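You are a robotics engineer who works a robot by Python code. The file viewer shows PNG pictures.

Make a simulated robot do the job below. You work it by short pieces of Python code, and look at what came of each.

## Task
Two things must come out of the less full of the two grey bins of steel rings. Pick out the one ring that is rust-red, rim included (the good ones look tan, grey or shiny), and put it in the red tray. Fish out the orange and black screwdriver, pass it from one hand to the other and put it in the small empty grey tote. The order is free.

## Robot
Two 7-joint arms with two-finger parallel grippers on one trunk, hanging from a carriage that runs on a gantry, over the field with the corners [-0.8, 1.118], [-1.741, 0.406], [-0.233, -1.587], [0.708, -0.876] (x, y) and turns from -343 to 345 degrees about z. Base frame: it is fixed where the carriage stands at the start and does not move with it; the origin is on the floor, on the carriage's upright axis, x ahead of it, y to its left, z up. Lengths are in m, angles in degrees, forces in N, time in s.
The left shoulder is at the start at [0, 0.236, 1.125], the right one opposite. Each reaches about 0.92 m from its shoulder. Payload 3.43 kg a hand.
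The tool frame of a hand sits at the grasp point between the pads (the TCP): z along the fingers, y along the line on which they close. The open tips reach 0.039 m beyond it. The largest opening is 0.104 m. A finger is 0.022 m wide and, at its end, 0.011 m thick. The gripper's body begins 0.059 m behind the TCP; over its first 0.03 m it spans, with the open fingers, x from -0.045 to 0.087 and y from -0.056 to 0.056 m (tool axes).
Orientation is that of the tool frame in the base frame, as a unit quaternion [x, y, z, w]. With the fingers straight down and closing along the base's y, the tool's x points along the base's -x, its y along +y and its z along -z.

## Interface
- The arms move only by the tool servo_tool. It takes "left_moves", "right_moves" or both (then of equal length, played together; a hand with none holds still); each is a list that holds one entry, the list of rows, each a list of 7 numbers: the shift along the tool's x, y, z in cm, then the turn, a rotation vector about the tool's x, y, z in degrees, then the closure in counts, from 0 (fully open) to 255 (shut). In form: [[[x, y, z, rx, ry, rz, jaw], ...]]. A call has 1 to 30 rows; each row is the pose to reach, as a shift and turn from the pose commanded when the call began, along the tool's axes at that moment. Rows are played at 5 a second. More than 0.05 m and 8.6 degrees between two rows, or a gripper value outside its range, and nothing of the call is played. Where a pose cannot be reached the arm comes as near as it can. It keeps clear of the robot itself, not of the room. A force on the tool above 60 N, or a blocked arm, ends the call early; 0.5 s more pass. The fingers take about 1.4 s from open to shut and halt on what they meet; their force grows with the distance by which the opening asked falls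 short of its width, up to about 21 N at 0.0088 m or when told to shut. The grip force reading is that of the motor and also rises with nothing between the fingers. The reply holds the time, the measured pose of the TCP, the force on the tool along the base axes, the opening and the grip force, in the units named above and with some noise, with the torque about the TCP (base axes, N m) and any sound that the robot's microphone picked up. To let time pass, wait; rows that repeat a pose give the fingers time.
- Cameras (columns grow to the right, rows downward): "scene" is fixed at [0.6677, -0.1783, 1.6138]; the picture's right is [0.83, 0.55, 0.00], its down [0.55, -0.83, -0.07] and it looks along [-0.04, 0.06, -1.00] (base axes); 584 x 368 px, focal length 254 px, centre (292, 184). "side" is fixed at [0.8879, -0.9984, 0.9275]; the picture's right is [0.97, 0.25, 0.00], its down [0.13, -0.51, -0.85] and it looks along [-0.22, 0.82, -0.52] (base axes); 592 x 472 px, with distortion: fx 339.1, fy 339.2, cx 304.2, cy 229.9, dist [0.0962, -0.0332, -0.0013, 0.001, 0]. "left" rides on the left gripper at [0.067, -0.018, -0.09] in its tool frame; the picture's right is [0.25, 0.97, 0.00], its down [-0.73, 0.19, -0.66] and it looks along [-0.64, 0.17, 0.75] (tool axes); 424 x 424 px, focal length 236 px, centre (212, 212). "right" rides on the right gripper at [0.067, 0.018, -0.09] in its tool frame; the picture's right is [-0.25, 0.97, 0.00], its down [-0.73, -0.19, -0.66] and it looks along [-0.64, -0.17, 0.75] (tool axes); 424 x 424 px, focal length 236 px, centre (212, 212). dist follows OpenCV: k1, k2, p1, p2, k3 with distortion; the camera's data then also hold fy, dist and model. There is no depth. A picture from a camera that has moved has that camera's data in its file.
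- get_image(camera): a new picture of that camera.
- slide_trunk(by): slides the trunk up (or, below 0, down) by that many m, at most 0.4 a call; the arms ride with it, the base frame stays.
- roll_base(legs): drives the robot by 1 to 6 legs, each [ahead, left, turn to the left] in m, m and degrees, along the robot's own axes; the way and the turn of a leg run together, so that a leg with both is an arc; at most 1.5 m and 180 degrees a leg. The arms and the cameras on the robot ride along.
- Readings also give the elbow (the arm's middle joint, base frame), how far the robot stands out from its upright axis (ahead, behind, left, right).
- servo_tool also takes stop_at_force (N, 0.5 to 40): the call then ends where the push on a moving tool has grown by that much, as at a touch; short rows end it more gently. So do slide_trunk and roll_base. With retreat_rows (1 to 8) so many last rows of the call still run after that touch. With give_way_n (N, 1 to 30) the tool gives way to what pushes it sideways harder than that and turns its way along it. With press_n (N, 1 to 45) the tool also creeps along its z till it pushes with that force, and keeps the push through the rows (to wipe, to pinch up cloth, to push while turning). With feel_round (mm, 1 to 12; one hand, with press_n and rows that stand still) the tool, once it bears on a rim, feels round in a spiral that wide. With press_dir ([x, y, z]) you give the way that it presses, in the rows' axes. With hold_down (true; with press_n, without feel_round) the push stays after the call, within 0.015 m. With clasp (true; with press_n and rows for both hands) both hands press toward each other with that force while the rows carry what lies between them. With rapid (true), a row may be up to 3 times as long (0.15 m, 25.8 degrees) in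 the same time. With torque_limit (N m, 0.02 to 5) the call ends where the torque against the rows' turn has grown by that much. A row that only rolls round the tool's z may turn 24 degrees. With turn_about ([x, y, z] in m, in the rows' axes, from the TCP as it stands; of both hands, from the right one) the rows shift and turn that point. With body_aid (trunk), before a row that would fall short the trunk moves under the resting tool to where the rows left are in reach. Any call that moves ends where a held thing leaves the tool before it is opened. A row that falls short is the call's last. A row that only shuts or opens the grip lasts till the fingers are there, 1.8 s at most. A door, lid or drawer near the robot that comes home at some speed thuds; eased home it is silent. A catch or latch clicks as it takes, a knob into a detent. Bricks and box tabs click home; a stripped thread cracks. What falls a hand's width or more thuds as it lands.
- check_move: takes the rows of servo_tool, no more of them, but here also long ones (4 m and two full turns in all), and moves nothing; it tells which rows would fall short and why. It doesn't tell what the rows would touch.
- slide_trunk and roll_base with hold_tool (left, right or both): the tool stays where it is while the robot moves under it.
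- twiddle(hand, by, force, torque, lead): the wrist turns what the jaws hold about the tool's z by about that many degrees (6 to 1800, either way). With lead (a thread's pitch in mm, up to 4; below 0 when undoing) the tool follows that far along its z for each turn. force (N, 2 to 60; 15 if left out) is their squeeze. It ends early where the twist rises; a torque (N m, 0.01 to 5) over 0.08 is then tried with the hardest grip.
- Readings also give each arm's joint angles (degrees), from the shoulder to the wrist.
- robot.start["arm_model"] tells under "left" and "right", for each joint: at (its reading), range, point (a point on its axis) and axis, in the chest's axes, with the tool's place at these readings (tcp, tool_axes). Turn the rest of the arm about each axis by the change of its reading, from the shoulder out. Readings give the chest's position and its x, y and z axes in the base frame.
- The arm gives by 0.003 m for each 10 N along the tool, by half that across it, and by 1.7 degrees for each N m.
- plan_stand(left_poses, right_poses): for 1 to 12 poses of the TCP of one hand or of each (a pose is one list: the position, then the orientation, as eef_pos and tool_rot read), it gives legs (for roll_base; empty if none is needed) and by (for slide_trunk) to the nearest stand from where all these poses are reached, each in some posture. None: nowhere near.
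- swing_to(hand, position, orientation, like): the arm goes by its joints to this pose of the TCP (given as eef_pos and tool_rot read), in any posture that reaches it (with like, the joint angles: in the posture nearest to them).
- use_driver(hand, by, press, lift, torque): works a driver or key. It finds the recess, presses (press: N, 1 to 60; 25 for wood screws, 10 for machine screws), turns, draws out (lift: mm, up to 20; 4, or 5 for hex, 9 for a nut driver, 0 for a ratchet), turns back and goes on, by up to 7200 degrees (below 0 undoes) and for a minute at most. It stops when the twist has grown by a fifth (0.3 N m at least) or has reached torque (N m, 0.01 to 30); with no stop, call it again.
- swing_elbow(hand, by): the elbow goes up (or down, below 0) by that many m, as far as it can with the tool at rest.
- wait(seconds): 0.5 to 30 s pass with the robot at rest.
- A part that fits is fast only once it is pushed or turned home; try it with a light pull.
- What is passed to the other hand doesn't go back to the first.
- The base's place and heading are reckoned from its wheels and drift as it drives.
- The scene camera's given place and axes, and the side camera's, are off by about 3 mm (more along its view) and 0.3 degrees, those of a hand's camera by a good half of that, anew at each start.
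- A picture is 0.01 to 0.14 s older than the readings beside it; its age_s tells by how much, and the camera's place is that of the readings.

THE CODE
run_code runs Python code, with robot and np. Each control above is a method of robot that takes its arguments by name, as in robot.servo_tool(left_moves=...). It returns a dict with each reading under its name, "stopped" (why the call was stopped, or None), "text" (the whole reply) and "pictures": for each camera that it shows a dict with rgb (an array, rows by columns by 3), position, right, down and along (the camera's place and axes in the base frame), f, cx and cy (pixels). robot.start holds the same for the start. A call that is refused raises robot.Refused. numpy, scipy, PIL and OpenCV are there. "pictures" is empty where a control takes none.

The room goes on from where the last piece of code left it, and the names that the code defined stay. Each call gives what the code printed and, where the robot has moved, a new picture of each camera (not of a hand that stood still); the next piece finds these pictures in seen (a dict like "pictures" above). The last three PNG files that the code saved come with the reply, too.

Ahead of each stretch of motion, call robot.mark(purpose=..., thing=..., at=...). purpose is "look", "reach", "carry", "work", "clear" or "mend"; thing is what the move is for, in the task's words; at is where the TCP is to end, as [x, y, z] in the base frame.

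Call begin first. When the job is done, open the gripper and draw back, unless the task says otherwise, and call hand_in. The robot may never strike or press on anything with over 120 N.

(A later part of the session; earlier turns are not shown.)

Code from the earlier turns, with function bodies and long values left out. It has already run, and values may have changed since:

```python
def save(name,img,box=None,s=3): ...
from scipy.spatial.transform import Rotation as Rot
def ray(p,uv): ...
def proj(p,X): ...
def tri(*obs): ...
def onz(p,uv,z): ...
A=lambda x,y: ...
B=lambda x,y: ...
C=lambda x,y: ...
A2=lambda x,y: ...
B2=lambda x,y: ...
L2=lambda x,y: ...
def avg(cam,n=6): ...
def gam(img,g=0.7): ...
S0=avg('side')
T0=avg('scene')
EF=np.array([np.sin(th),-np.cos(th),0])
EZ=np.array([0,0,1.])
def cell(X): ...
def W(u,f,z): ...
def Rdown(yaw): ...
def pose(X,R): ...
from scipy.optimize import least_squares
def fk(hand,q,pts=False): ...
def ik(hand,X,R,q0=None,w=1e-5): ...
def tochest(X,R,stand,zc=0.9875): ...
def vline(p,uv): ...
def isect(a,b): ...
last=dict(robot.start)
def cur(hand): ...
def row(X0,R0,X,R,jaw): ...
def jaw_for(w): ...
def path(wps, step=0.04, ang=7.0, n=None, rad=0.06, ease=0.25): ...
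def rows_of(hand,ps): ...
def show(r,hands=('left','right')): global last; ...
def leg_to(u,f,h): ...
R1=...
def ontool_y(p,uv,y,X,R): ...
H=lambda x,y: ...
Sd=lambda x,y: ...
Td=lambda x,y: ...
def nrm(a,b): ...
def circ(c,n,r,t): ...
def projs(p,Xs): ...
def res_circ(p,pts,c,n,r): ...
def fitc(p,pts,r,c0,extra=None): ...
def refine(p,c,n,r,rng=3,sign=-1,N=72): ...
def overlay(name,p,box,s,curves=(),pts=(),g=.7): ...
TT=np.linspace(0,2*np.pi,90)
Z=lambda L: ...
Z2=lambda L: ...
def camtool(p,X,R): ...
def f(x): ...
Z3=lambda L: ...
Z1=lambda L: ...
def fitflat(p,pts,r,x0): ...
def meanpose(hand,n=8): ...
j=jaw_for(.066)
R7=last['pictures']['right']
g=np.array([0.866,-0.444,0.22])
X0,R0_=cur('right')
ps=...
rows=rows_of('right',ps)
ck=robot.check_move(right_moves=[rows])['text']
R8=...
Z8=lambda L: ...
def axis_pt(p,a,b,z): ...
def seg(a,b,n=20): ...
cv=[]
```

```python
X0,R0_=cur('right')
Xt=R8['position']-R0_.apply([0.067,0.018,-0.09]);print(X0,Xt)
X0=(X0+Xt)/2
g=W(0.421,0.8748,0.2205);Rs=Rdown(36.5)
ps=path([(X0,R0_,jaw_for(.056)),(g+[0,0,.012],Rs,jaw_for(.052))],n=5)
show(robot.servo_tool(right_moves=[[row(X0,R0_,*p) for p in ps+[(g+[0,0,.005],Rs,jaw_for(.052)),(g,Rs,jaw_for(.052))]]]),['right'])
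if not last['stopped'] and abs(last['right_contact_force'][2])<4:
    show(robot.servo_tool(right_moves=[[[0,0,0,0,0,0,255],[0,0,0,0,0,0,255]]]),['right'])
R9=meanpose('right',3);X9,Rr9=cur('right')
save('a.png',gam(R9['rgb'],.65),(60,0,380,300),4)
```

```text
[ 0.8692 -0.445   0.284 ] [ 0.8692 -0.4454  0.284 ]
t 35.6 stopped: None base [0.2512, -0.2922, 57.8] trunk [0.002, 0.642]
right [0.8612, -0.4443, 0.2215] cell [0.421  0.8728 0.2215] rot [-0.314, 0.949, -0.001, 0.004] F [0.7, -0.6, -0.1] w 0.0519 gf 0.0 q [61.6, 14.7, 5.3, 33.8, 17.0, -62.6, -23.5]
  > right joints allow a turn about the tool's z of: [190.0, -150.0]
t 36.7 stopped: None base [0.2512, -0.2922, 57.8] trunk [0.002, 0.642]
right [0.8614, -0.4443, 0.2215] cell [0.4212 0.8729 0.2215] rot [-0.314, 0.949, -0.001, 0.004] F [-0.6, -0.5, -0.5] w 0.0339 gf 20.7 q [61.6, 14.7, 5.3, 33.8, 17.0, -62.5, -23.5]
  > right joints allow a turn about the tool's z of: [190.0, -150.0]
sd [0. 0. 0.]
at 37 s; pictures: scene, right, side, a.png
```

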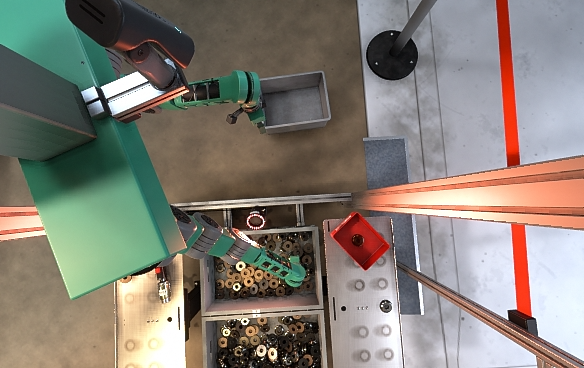

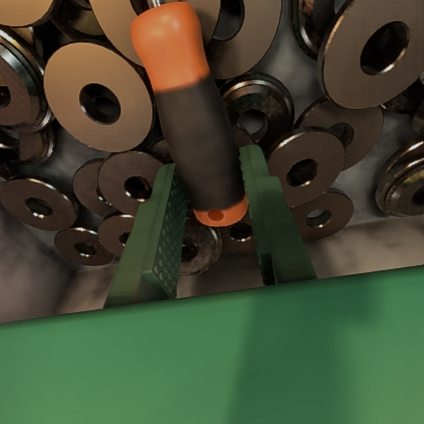

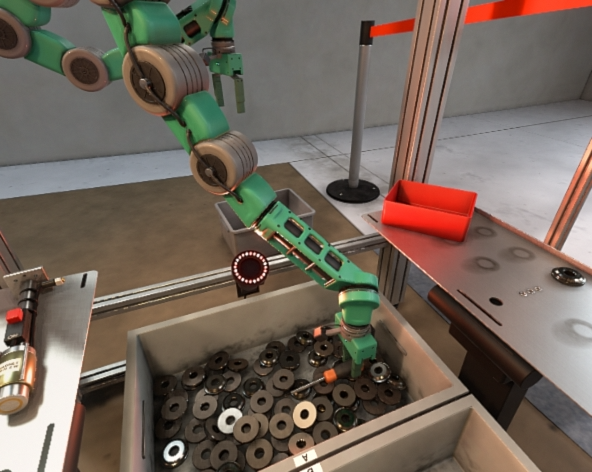

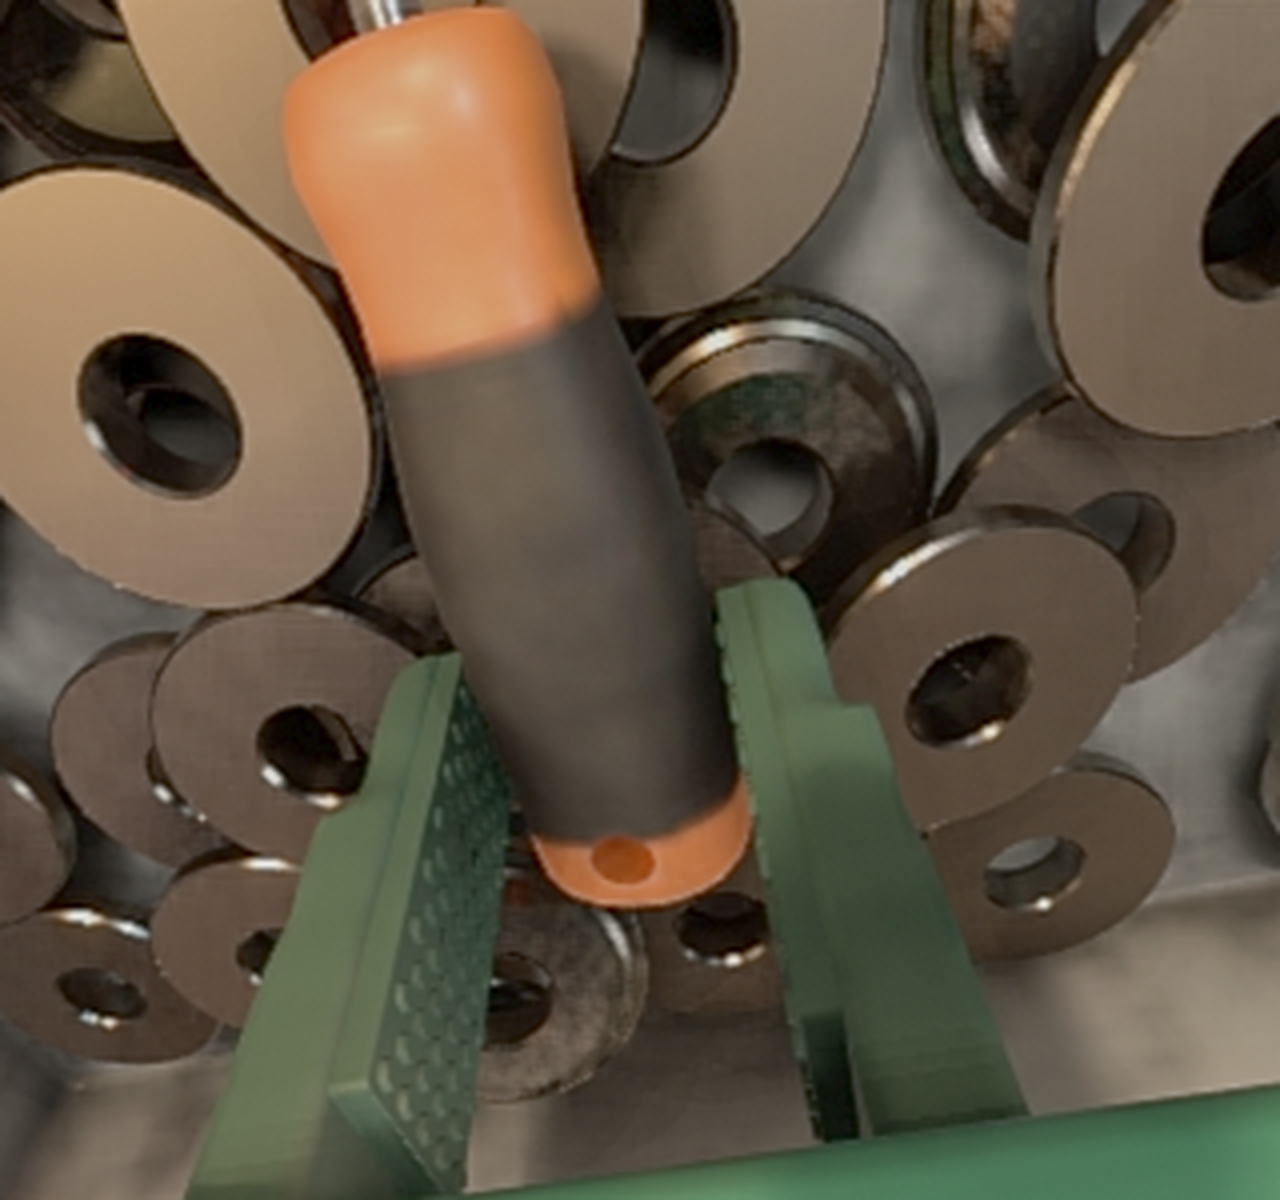

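```python
bx,by,bh=last['robot x, y, heading']
def RB(a,l,z): return np.array([bx,by,0])+Rot.from_euler('z',bh,degrees=True).apply([a,l,z])
RR=Rdown(bh)*Rot.from_euler('x',-52,degrees=True);RL=Rdown(bh)*Rot.from_euler('x',52,degrees=True)
HP=RB(0.42,-0.03,0.62)
XR=HP-RR.apply([0,0,.0195]);XL=HP+RR.apply([.053,0,0])-RL.apply([0,0,.019])
for h,X,R in (('right',XR,RR),('left',XL,RL)):
    x,r=tochest(X,R,(0.025,0.384,bh));print(h,cell(X),ik(h,x,r))
Xl0,Rl0=cur('left');XLpre=XL-RL.apply([0,0,.055])
rp=[(X9+[0,0,.15],Rr9,255),(W(.42,.62,.60),Rdown(45)*Rot.from_euler('x',-15,degrees=True),255),(XR,RR,255),(XR,RR,255)]
lp=[(Xl0,Rl0,0),(XLpre,RL,100),(XLpre,RL,100),(XL,RL,100)]
print(robot.check_move(right_moves=[rows_of('right',rp)],left_moves=[rows_of('left',lp)])['text'])
robot.mark(purpose='carry',thing='orange and black screwdriver',at=[float(v) for v in XR])
ps=path([(X9,Rr9,255),(X9+[0,0,.12],Rr9,255)],n=7,ease=.35)
show(robot.servo_tool(right_moves=[rows_of('right',ps)]),['right'])
R10=meanpose('right',3);S10=avg('side',3)
save('a.png',np.hstack([gam(R9['rgb'],.65)[0:280,100:300],gam(R10['rgb'],.65)[0:280,100:300]]),None,3.5)
save('b.png',gam(S10['rgb']),(270,270,420,400),7)
```

```text
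right [0.4337 0.2775 0.632 ] (array([  -2.8735,  -31.0005,   67.2655,   62.9566,   89.8611, -114.4158,   46.856 ]), np.float64(2.0222785668625324e-06))
left [0.3734 0.268  0.6317] (array([ -12.6565,  -41.7371,   68.3095,   72.864 ,   83.0259, -103.9615,   47.8604]), np.float64(3.1744041126796005e-06))
every row is in reach
t 38.5 stopped: None base [0.2512, -0.2922, 57.8] trunk [0.002, 0.642]
right [0.8618, -0.4437, 0.3414] cell [0.4218 0.8727 0.3414] rot [-0.314, 0.949, 0.0, 0.001] F [-0.3, 0.0, 0.1] w 0.0335 gf 21.2 q [61.6, -8.8, 25.6, 59.7, 27.3, -91.3, -13.3]
  > right joints allow a turn about the tool's z of: [180.0, -160.0]
sd [0. 0. 0.]
at 39 s; pictures: scene, right, side, a.png, b.png
```

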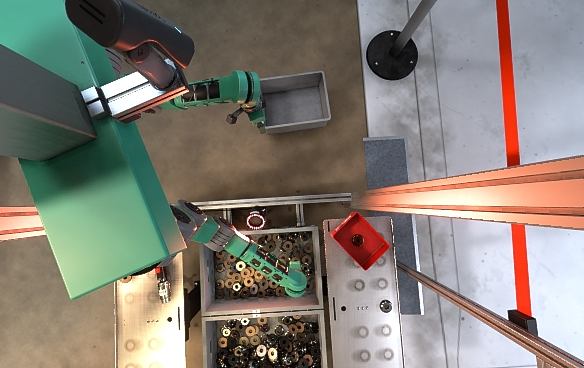

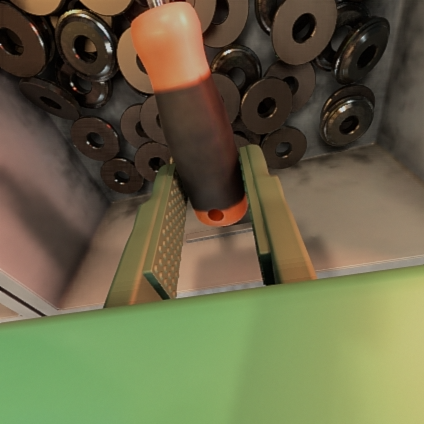

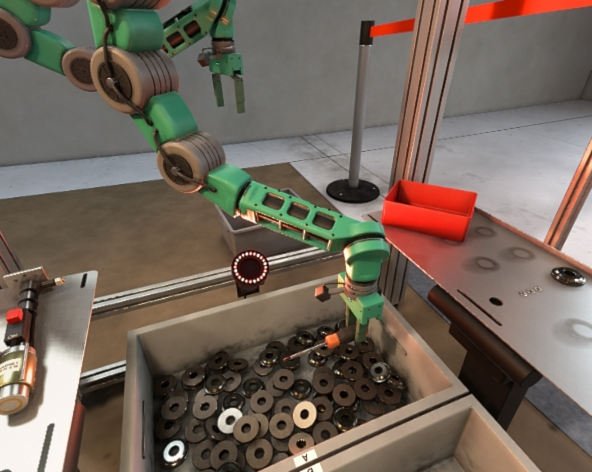

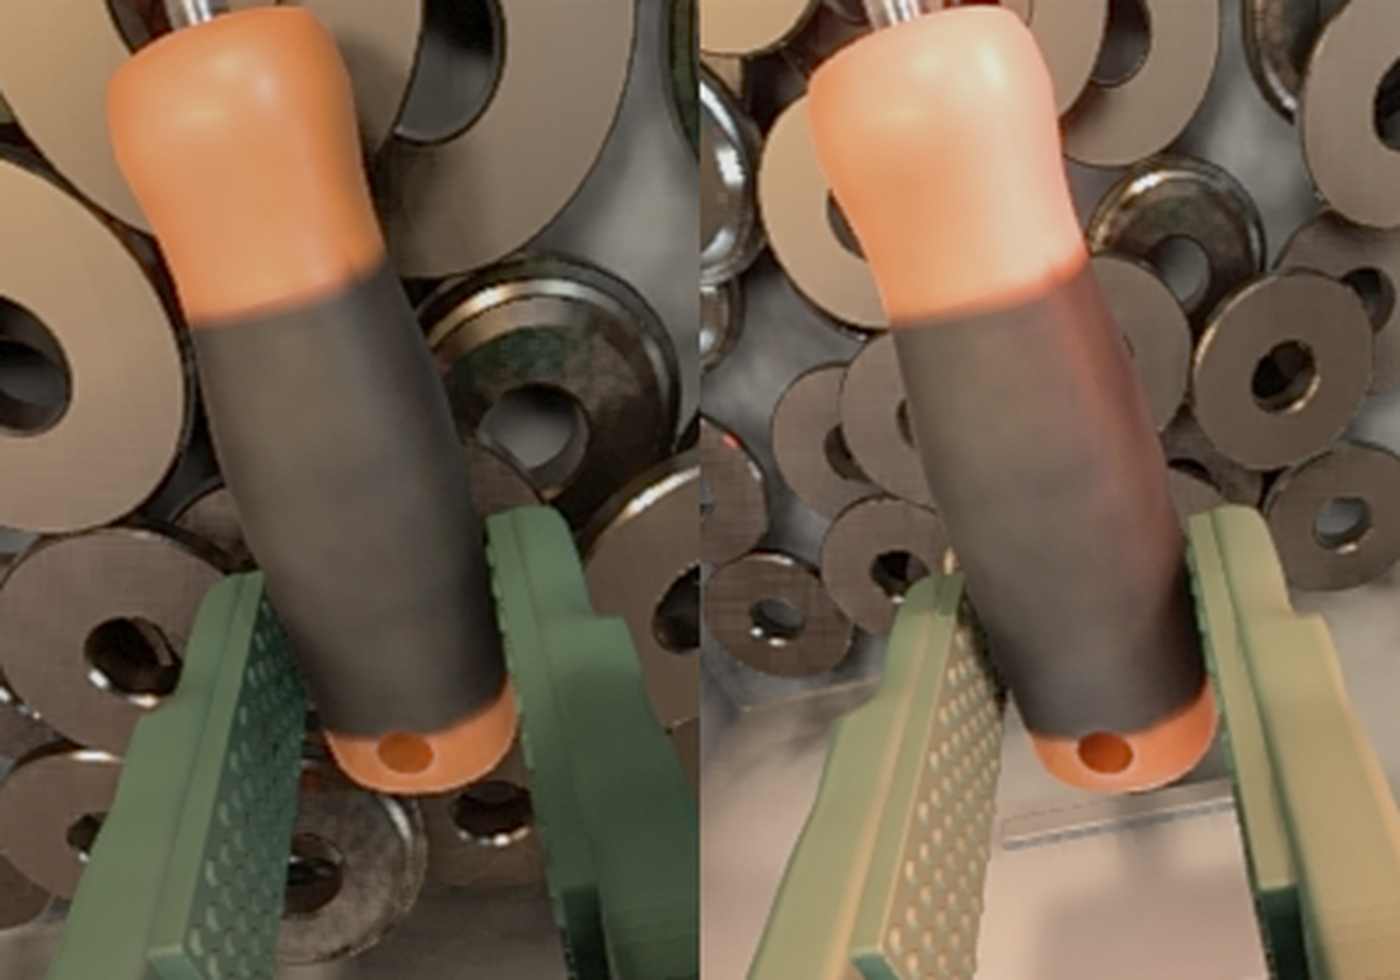

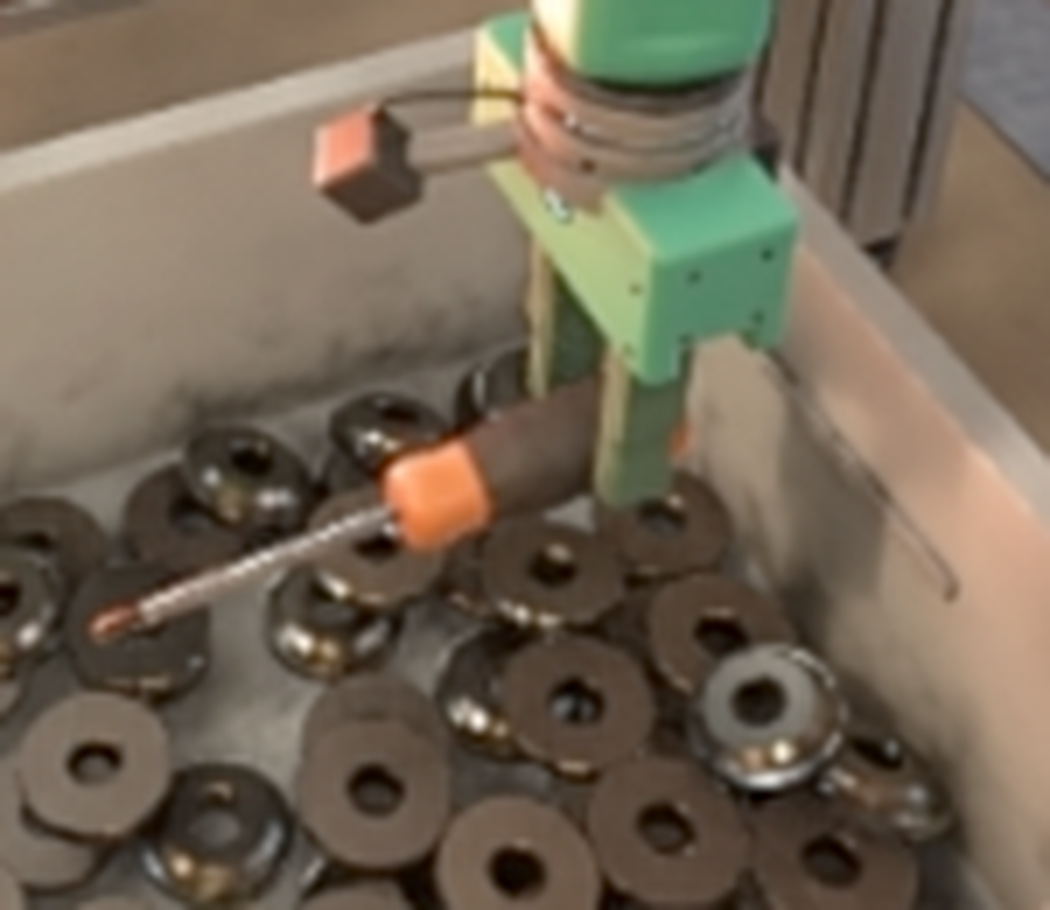

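```python
X0,R0_=cur('right');Xl0,Rl0=cur('left')
N=24
rp=path([(X0,R0_,255),(W(.425,.84,.52),Rdown(39)*Rot.from_euler('x',-5,degrees=True),255),(W(.435,.56,.63),Rdown(48)*Rot.from_euler('x',-28,degrees=True),255),(XR,RR,255)],n=N,rad=0.12)
lp=[(Xl0,Rl0,0)]*6+path([(Xl0,Rl0,0),(XLpre,RL,jaw_for(.056))],n=14,ease=.35);lp+=[lp[-1]]*(N-len(lp))
rr,lr=rows_of('right',rp),rows_of('left',lp)
print(max(np.linalg.norm(rp[i+1][0]-rp[i][0]) for i in range(N-1)))
ck=robot.check_move(right_moves=[rr],left_moves=[lr])['text'];print(ck)
if 'every row' in ck:
    show(robot.servo_tool(right_moves=[rr],left_moves=[lr]))
    R11=meanpose('right',3);L11=meanpose('left',3);S11=avg('side',3)
    save('a.png',gam(R11['rgb'],.7),(0,0,424,320),3)
    save('b.png',gam(L11['rgb'],.8),(0,0,424,320),3)
    save('c.png',gam(S11['rgb'],.8),(150,20,350,180),6)
```

```text
0.04139961854339507
every row is in reach
t 44.4 stopped: None base [0.2511, -0.2922, 57.8] trunk [0.002, 0.642]
left [0.4211, 0.0341, 0.6675] cell [0.357  0.2259 0.6675] rot [-0.436, 0.787, -0.382, 0.213] F [0.3, -0.1, 0.4] w 0.0561 gf 0.0 q [-6.4, -36.7, 59.3, 85.1, 91.6, -118.0, 57.7]
right [0.515, 0.0388, 0.6329] cell [0.4348 0.2786 0.6329] rot [-0.435, 0.787, 0.382, -0.213] F [-0.4, -1.0, -0.6] w 0.0335 gf 20.6 q [-2.2, -29.2, 64.7, 64.9, 91.1, -116.6, 48.6]
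  > left joints allow a turn about the tool's z of: [240.0, -120.0]
  > right joints allow a turn about the tool's z of: [130.0, -230.0]
sd [0. 0. 0.]
sd [0. 0. 0.]
at 44 s; pictures: scene, right, left, side, a.png, b.png, c.png
```

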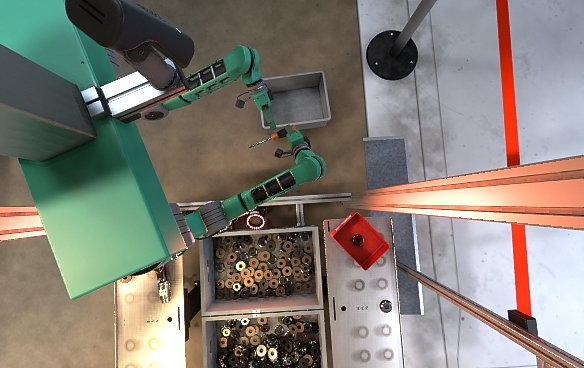

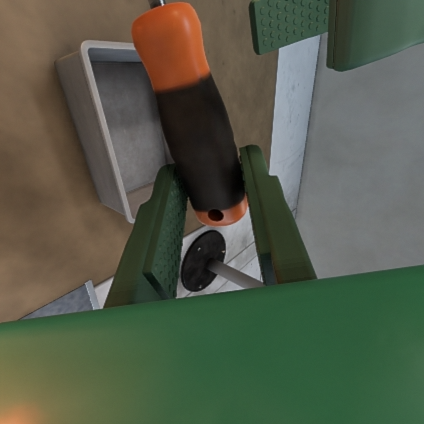

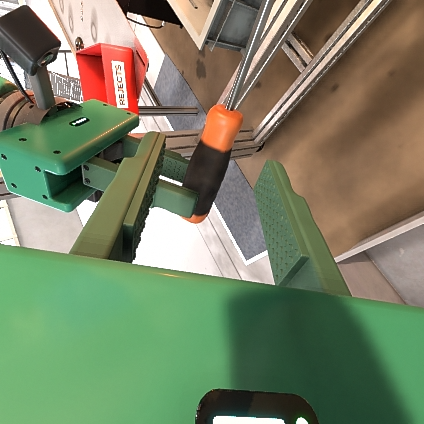

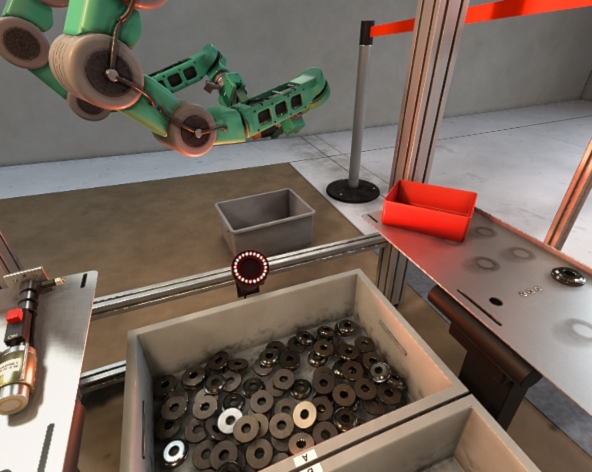

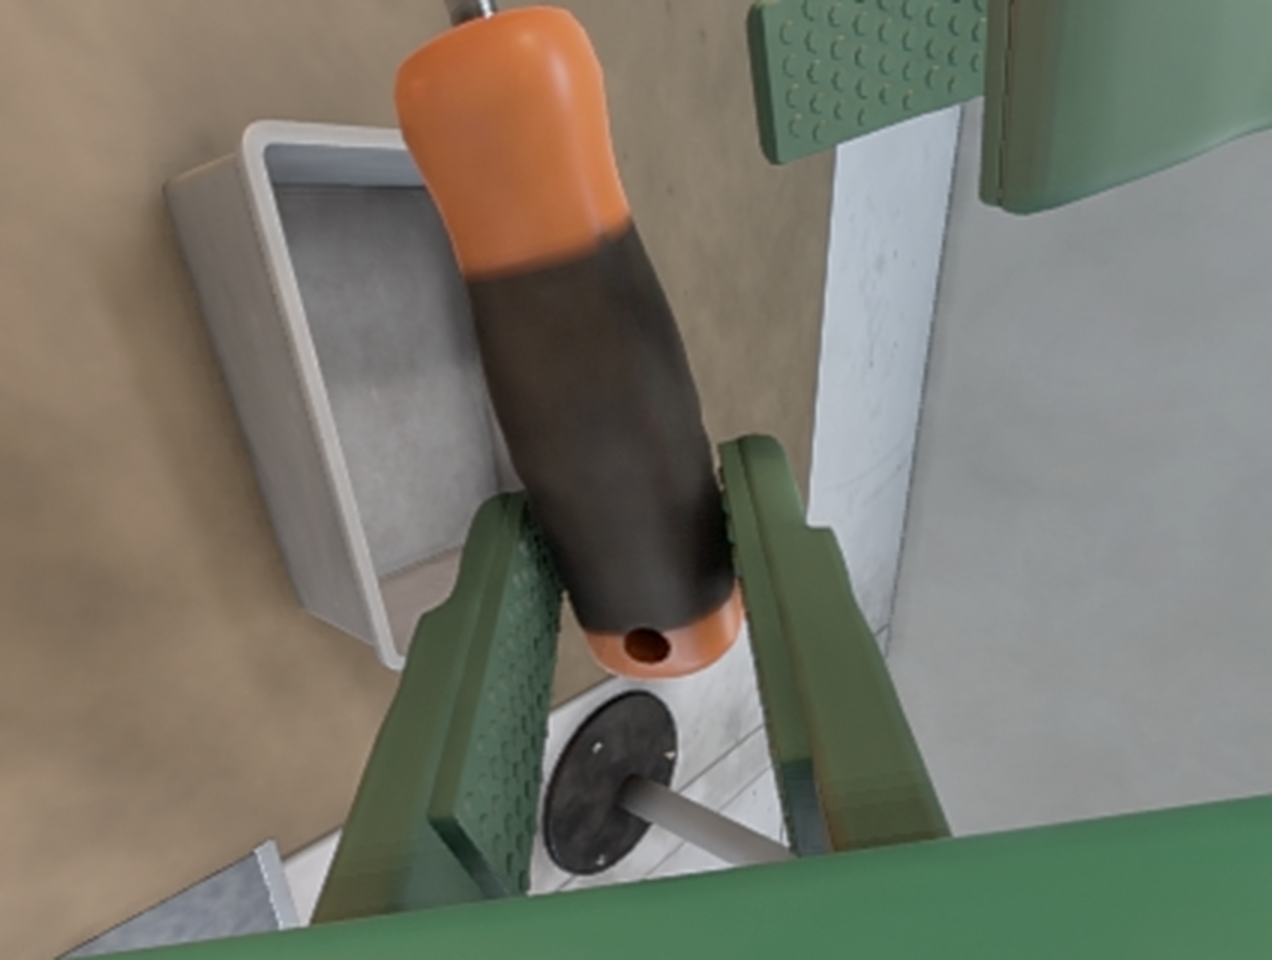

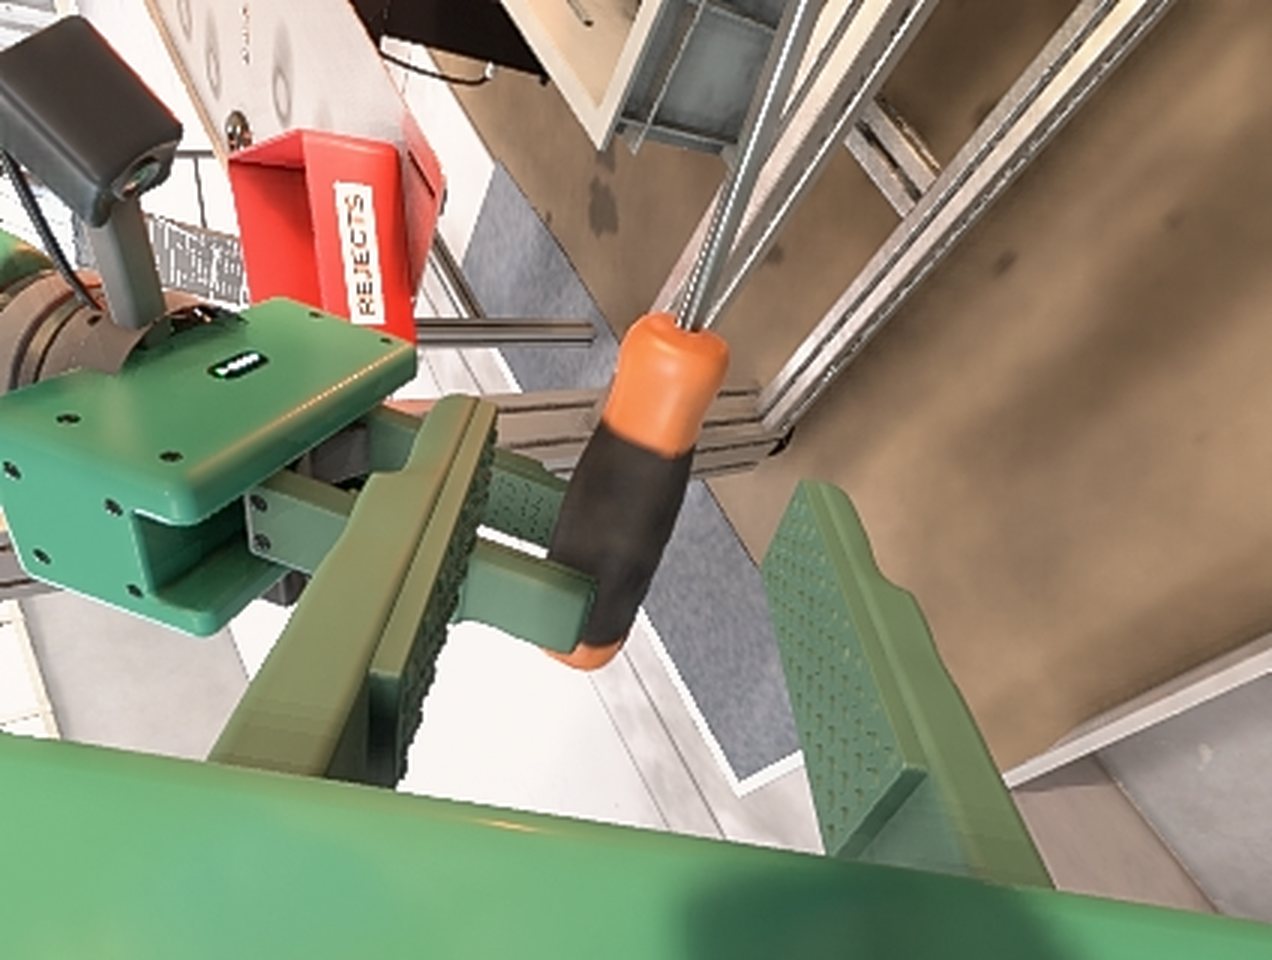

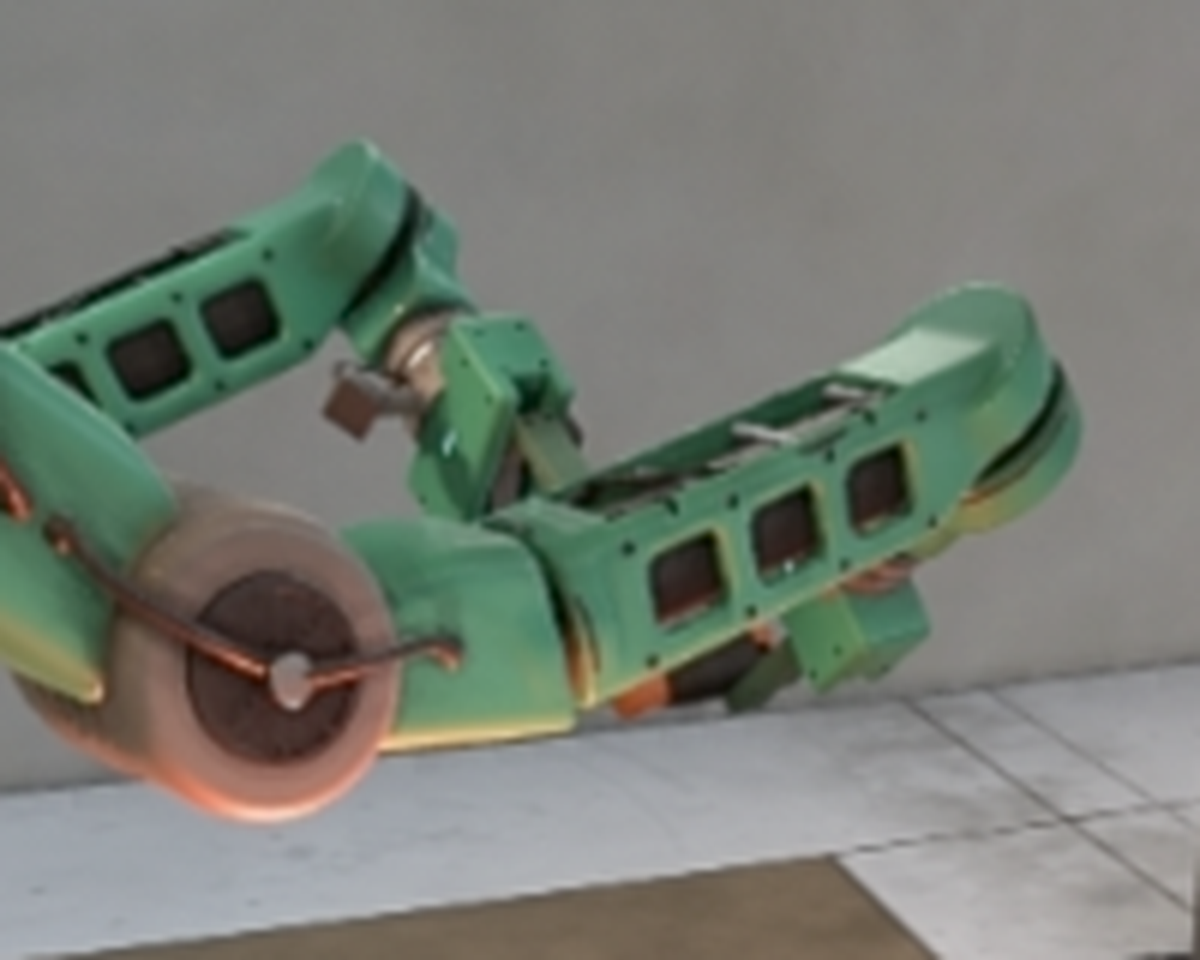

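```python
Xr,Rr=cur('right');Xl,Rl=cur('left')
Xl=(Xl+L11['position']-Rl.apply([0.067,-0.018,-0.09]))/2
def mid(p,a,b):
    o,d1=ray(p,np.array(a)/3);_,d2=ray(p,np.array(b)/3);d=d1+d2;return d/np.linalg.norm(d)
dr=[mid(R11,(397,85),(598,40)),mid(R11,(467,277),(631,220)),mid(R11,(510,455),(698,400)),mid(R11,(583,630),(738,585))]
dl=[mid(L11,(783,0),(808,2)),mid(L11,(675,318),(703,328)),mid(L11,(604,422),(693,452)),mid(L11,(560,515),(662,552)),mid(L11,(553,655),(619,657))]
def plane(ds):
    u,s,v=np.linalg.svd(np.array(ds));return v[-1],s[-1]
nr,er=plane(dr);nl,el=plane(dl);a=np.cross(nr,nl);a/=np.linalg.norm(a)
if a@Rr.apply([1,0,0])<0:a=-a
gp=Xr+Rr.apply([.052,0,.02])
p0=np.linalg.solve(np.array([nr,nl,a]),[nr@R11['position'],nl@L11['position'],a@gp])
print(er,el,'axis in R',Rr.inv().apply(a),Rr.inv().apply(p0-Xr),'in L',Rl.inv().apply(a),Rl.inv().apply(p0-Xl))
def along(p,d):
    t=np.linalg.lstsq(np.c_[a,-d],p['position']-p0,rcond=None)[0];return t[0],t[1]
print([along(R11,d) for d in dr],[along(L11,d) for d in dl])
for A_,B_ in [((622,350),(727,372)),((604,422),(693,452)),((560,515),(662,552))]:
    d1=ray(L11,np.array(A_)/3)[1];d2=ray(L11,np.array(B_)/3)[1];d=mid(L11,A_,B_);t=along(L11,d);print(t[0],t[1]*np.arccos(d1@d2))
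```

```text
0.004594795048119643 0.01440883093707284 axis in R [ 0.9996 -0.0002  0.0288] [ 0.0518 -0.0007  0.0277] in L [ 0.9996  0.0251 -0.011 ] [-0.0013  0.0059  0.0754]
[(np.float64(0.015730698914903914), np.float64(0.1187949021124048)), (np.float64(-0.006227342779321965), np.float64(0.12010462649705145)), (np.float64(-0.034806087016131894), np.float64(0.1275802685167564)), (np.float64(-0.07524702111255044), np.float64(0.1472682890886522))] [(np.float64(0.07729550404520857), np.float64(0.16613221916566523)), (np.float64(0.02169469498955996), np.float64(0.17255169252740057)), (np.float64(-0.006889561912903459), np.float64(0.18247739703479468)), (np.float64(-0.03713759501674225), np.float64(0.19698424494009759)), (np.float64(-0.0835958755173691), np.float64(0.22544864324547773))]
0.012775388010667736 0.024695940478110547
-0.006889561912903459 0.023240208109287185
-0.03713759501674225 0.029742024347193113
at 44 s; pictures: none, as the robot has not moved
```

```python
def padcv(X,R,w,zt):
    out=[]
    for s in (1,-1):
        for dy,col in ((0,(255,255,0)),(.011,(0,255,255))):
            y=s*(w/2+dy);out.append((np.array([X+R.apply([x,y,z]) for x,z in ((.011,zt-.069),(.011,zt),(-.011,zt),(-.011,zt-.069))]),col))
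    return out
Xr_=R11['position']-Rr.apply([0.067,0.018,-0.09]);Xl_=L11['position']-Rl.apply([0.067,-0.018,-0.09])
overlay('a.png',L11,(130,90,310,290),6,padcv(Xr_,Rr,.0335,.025)+padcv(Xl_,Rl,.0561,.029),g=.9)
overlay('b.png',R11,(110,0,424,300),4,padcv(Xr_,Rr,.0335,.025)+padcv(Xl_,Rl,.0561,.029),g=.7)
```

```text
at 44 s; pictures: a.png, b.png
```

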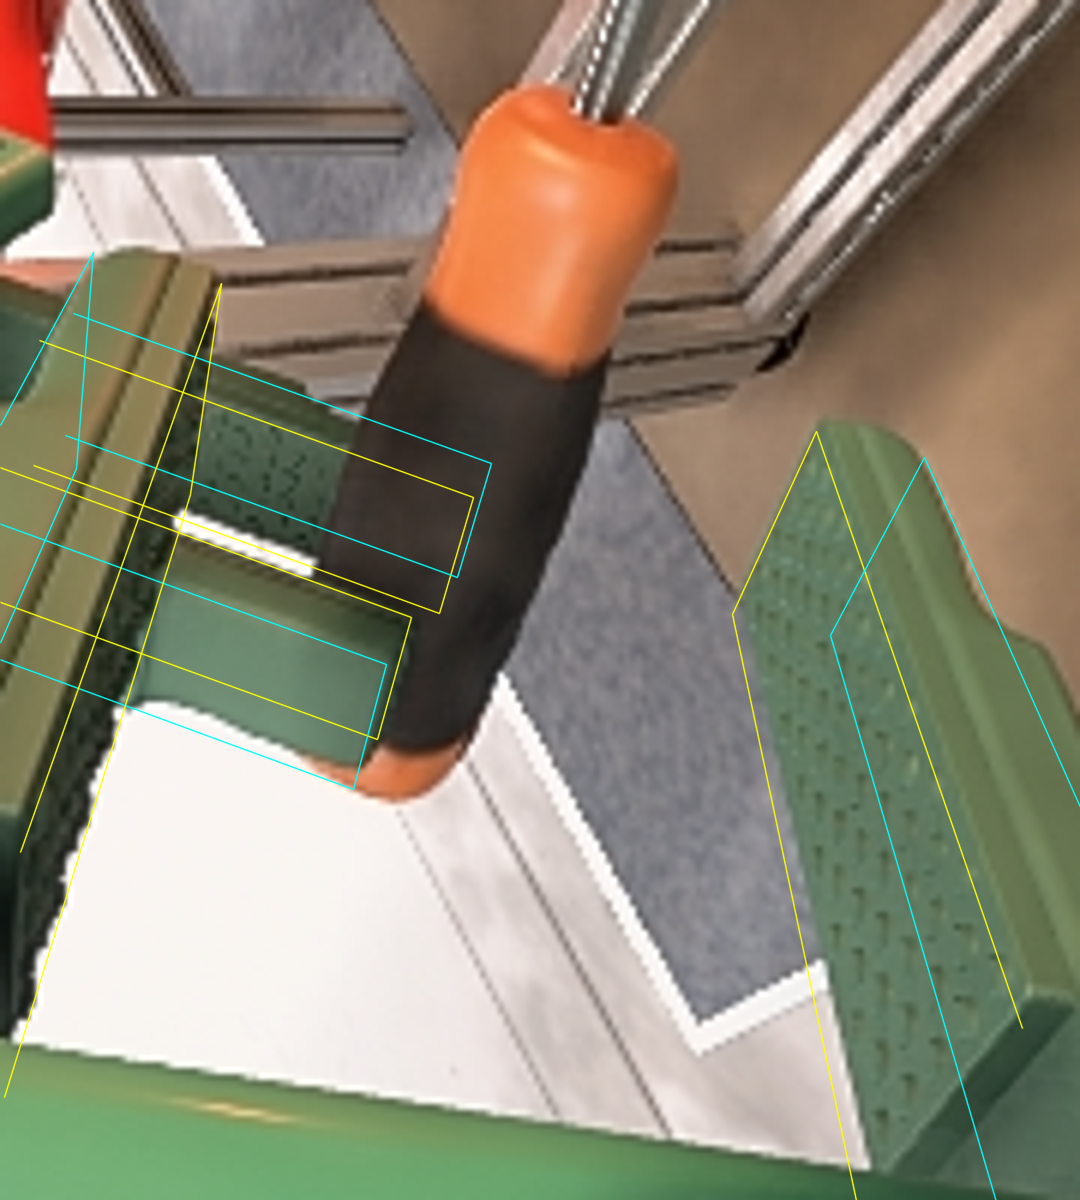

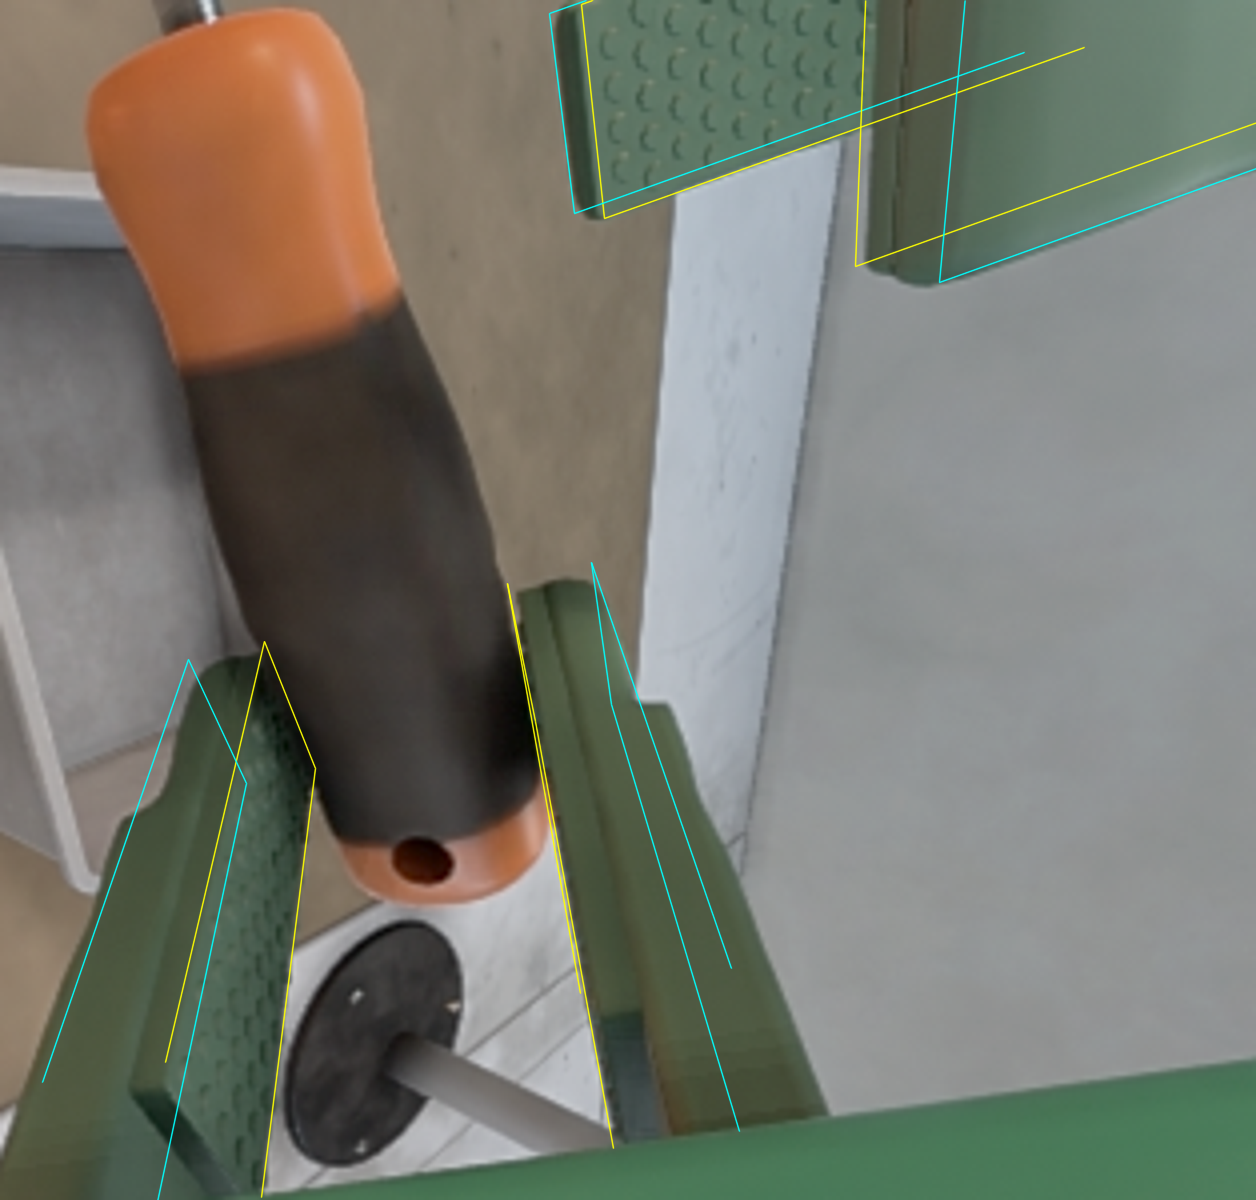

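```python
al=Rl.inv().apply(a);Rl2=Rl*Rot.from_rotvec(np.cross([1,0,0],al))
XL2=p0-Rl2.apply([0,0.0005,0.015])
robot.mark(purpose='reach',thing='orange and black screwdriver (pass to the left hand)',at=[float(v) for v in XL2])
ps=path([(Xl,Rl,jaw_for(.056)),(XL2,Rl2,jaw_for(.046))],n=6,ease=.35)
rows=[row(Xl,Rl,*p) for p in ps]
ck=robot.check_move(left_moves=[rows])['text'];print(ck)
if 'every row' in ck:
    show(robot.servo_tool(left_moves=[rows]))
    R12=meanpose('right',2);L12=meanpose('left',2)
    Xl,Rl=cur('left');Xl_=L12['position']-Rl.apply([0.067,-0.018,-0.09]);print(Rl.inv().apply(p0-Xl_))
    save('a.png',gam(R12['rgb'],.7),(60,0,424,300),3)
    save('b.png',gam(L12['rgb'],.9),(60,0,360,300),4)
```

```text
every row is in reach
t 46.0 stopped: None base [0.2512, -0.2922, 57.8] trunk [0.002, 0.642]
left [0.4599, 0.0128, 0.6247] cell [0.3752 0.2663 0.6247] rot [-0.426, 0.793, -0.381, 0.212] F [-0.6, 0.4, -0.3] w 0.0458 gf 0.1 q [-12.9, -32.7, 53.9, 81.5, 84.2, -107.2, 50.9]
right [0.5153, 0.0389, 0.633] cell [0.4351 0.2787 0.633 ] rot [-0.435, 0.787, 0.382, -0.213] F [0.0, -0.1, -0.4] w 0.0335 gf 20.6 q [-2.2, -29.2, 64.7, 64.9, 91.1, -116.6, 48.6]
  > left joints allow a turn about the tool's z of: [230.0, -130.0]
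sd [0. 0. 0.]
sd [0. 0. 0.]
[ 0.0004 -0.0018  0.0156]
at 46 s; pictures: scene, left, side, a.png, b.png
```

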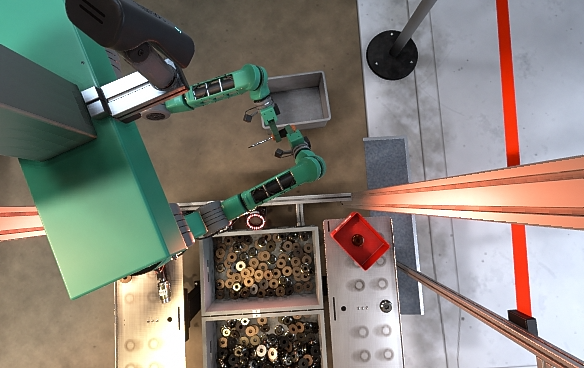

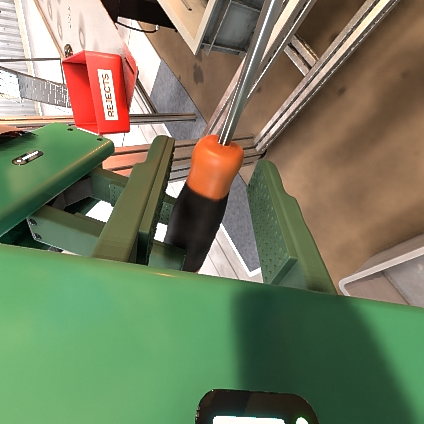

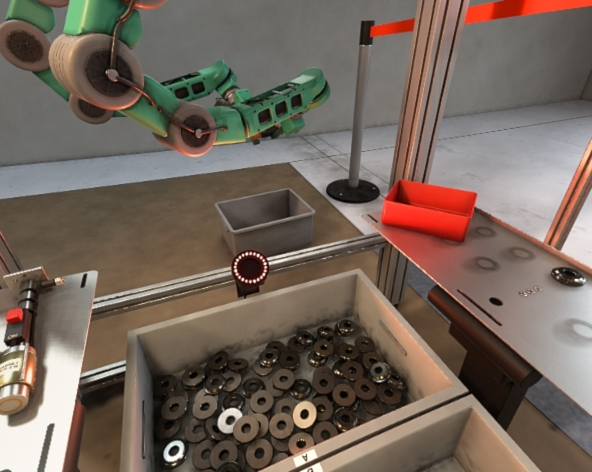

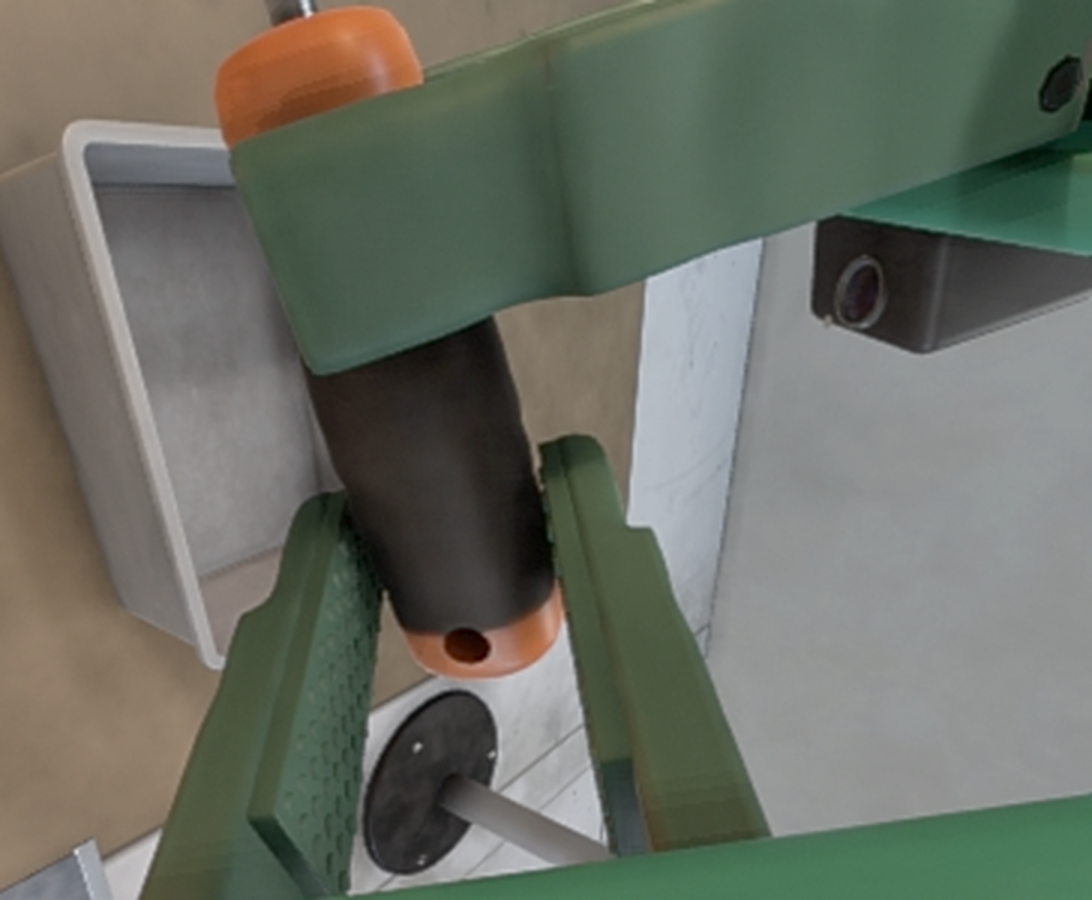

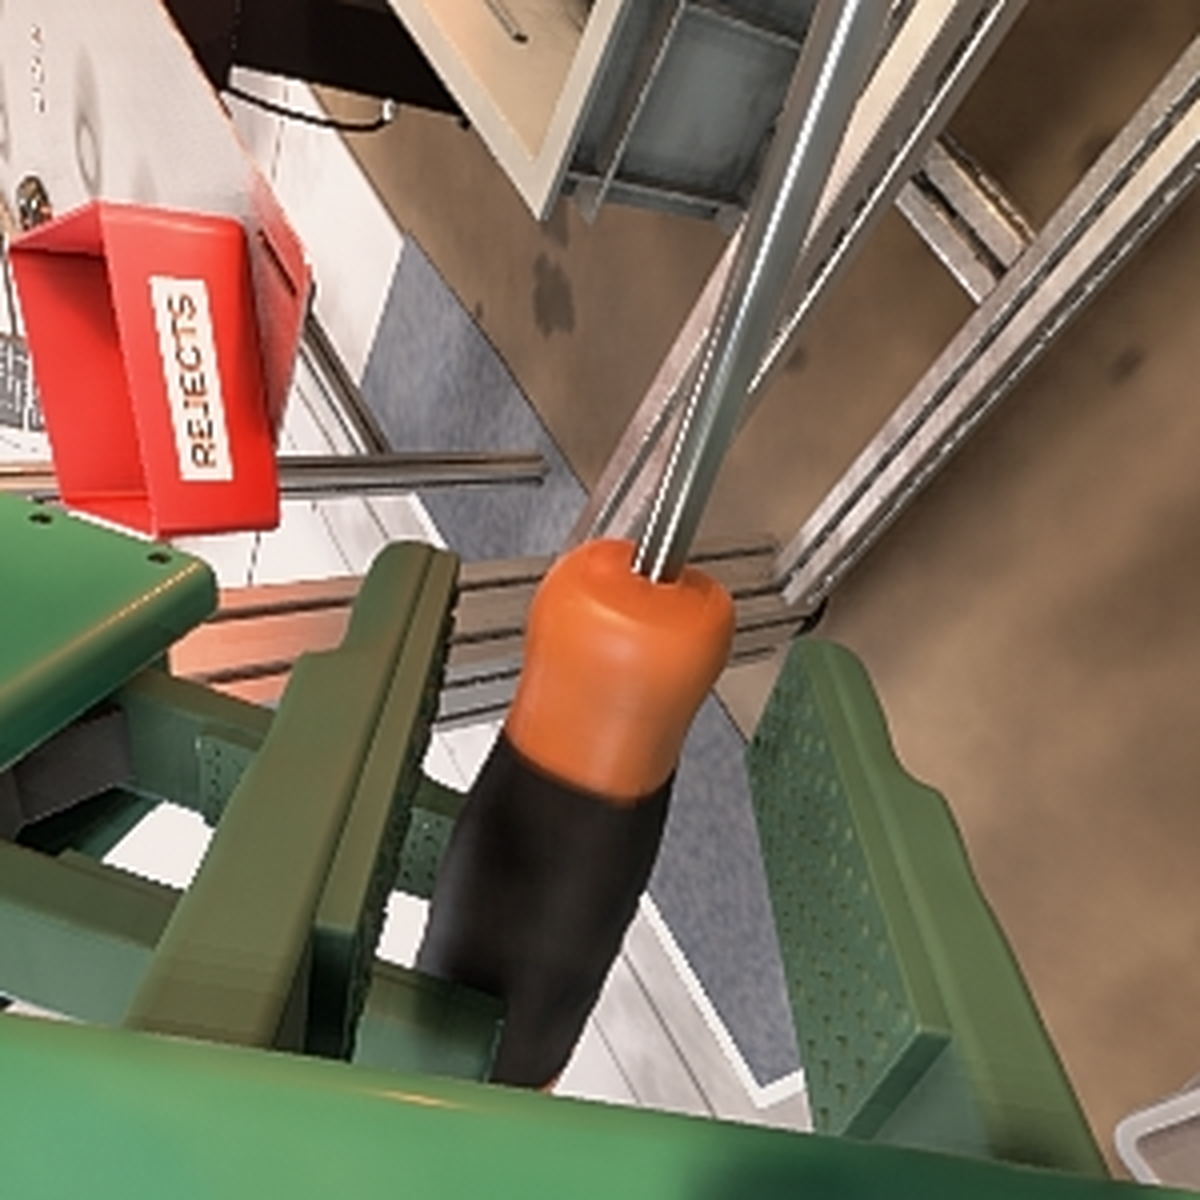

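```python
show(robot.servo_tool(left_moves=[[[0,-0.2,0.2,0,0,0,jaw_for(.036)],[0,-0.2,0.2,0,0,0,jaw_for(.028)],[0,-0.2,0.2,0,0,0,255],[0,-0.2,0.2,0,0,0,255]]]))
R13=meanpose('right',2);L13=meanpose('left',2)
save('a.png',gam(R13['rgb'],.7),(60,0,424,300),3)
save('b.png',gam(L13['rgb'],.9),(60,0,360,300),4)
```

```text
t 47.4 stopped: None base [0.2511, -0.2922, 57.8] trunk [0.002, 0.642]
left [0.4609, 0.0116, 0.6246] cell [0.3753 0.2679 0.6246] rot [-0.423, 0.795, -0.382, 0.21] F [0.8, 0.7, -0.3] w 0.0279 gf 21.2 q [-13.3, -32.1, 53.9, 80.9, 84.3, -107.5, 51.0]
right [0.515, 0.0386, 0.633] cell [0.4347 0.2788 0.633 ] rot [-0.435, 0.787, 0.382, -0.213] F [-0.8, 0.1, -0.4] w 0.0335 gf 20.5 q [-2.2, -29.2, 64.8, 64.9, 91.2, -116.6, 48.7]
  > left joints allow a turn about the tool's z of: [230.0, -130.0]
sd [0. 0. 0.]
sd [0. 0. 0.]
at 47 s; pictures: scene, left, side, a.png, b.png
```

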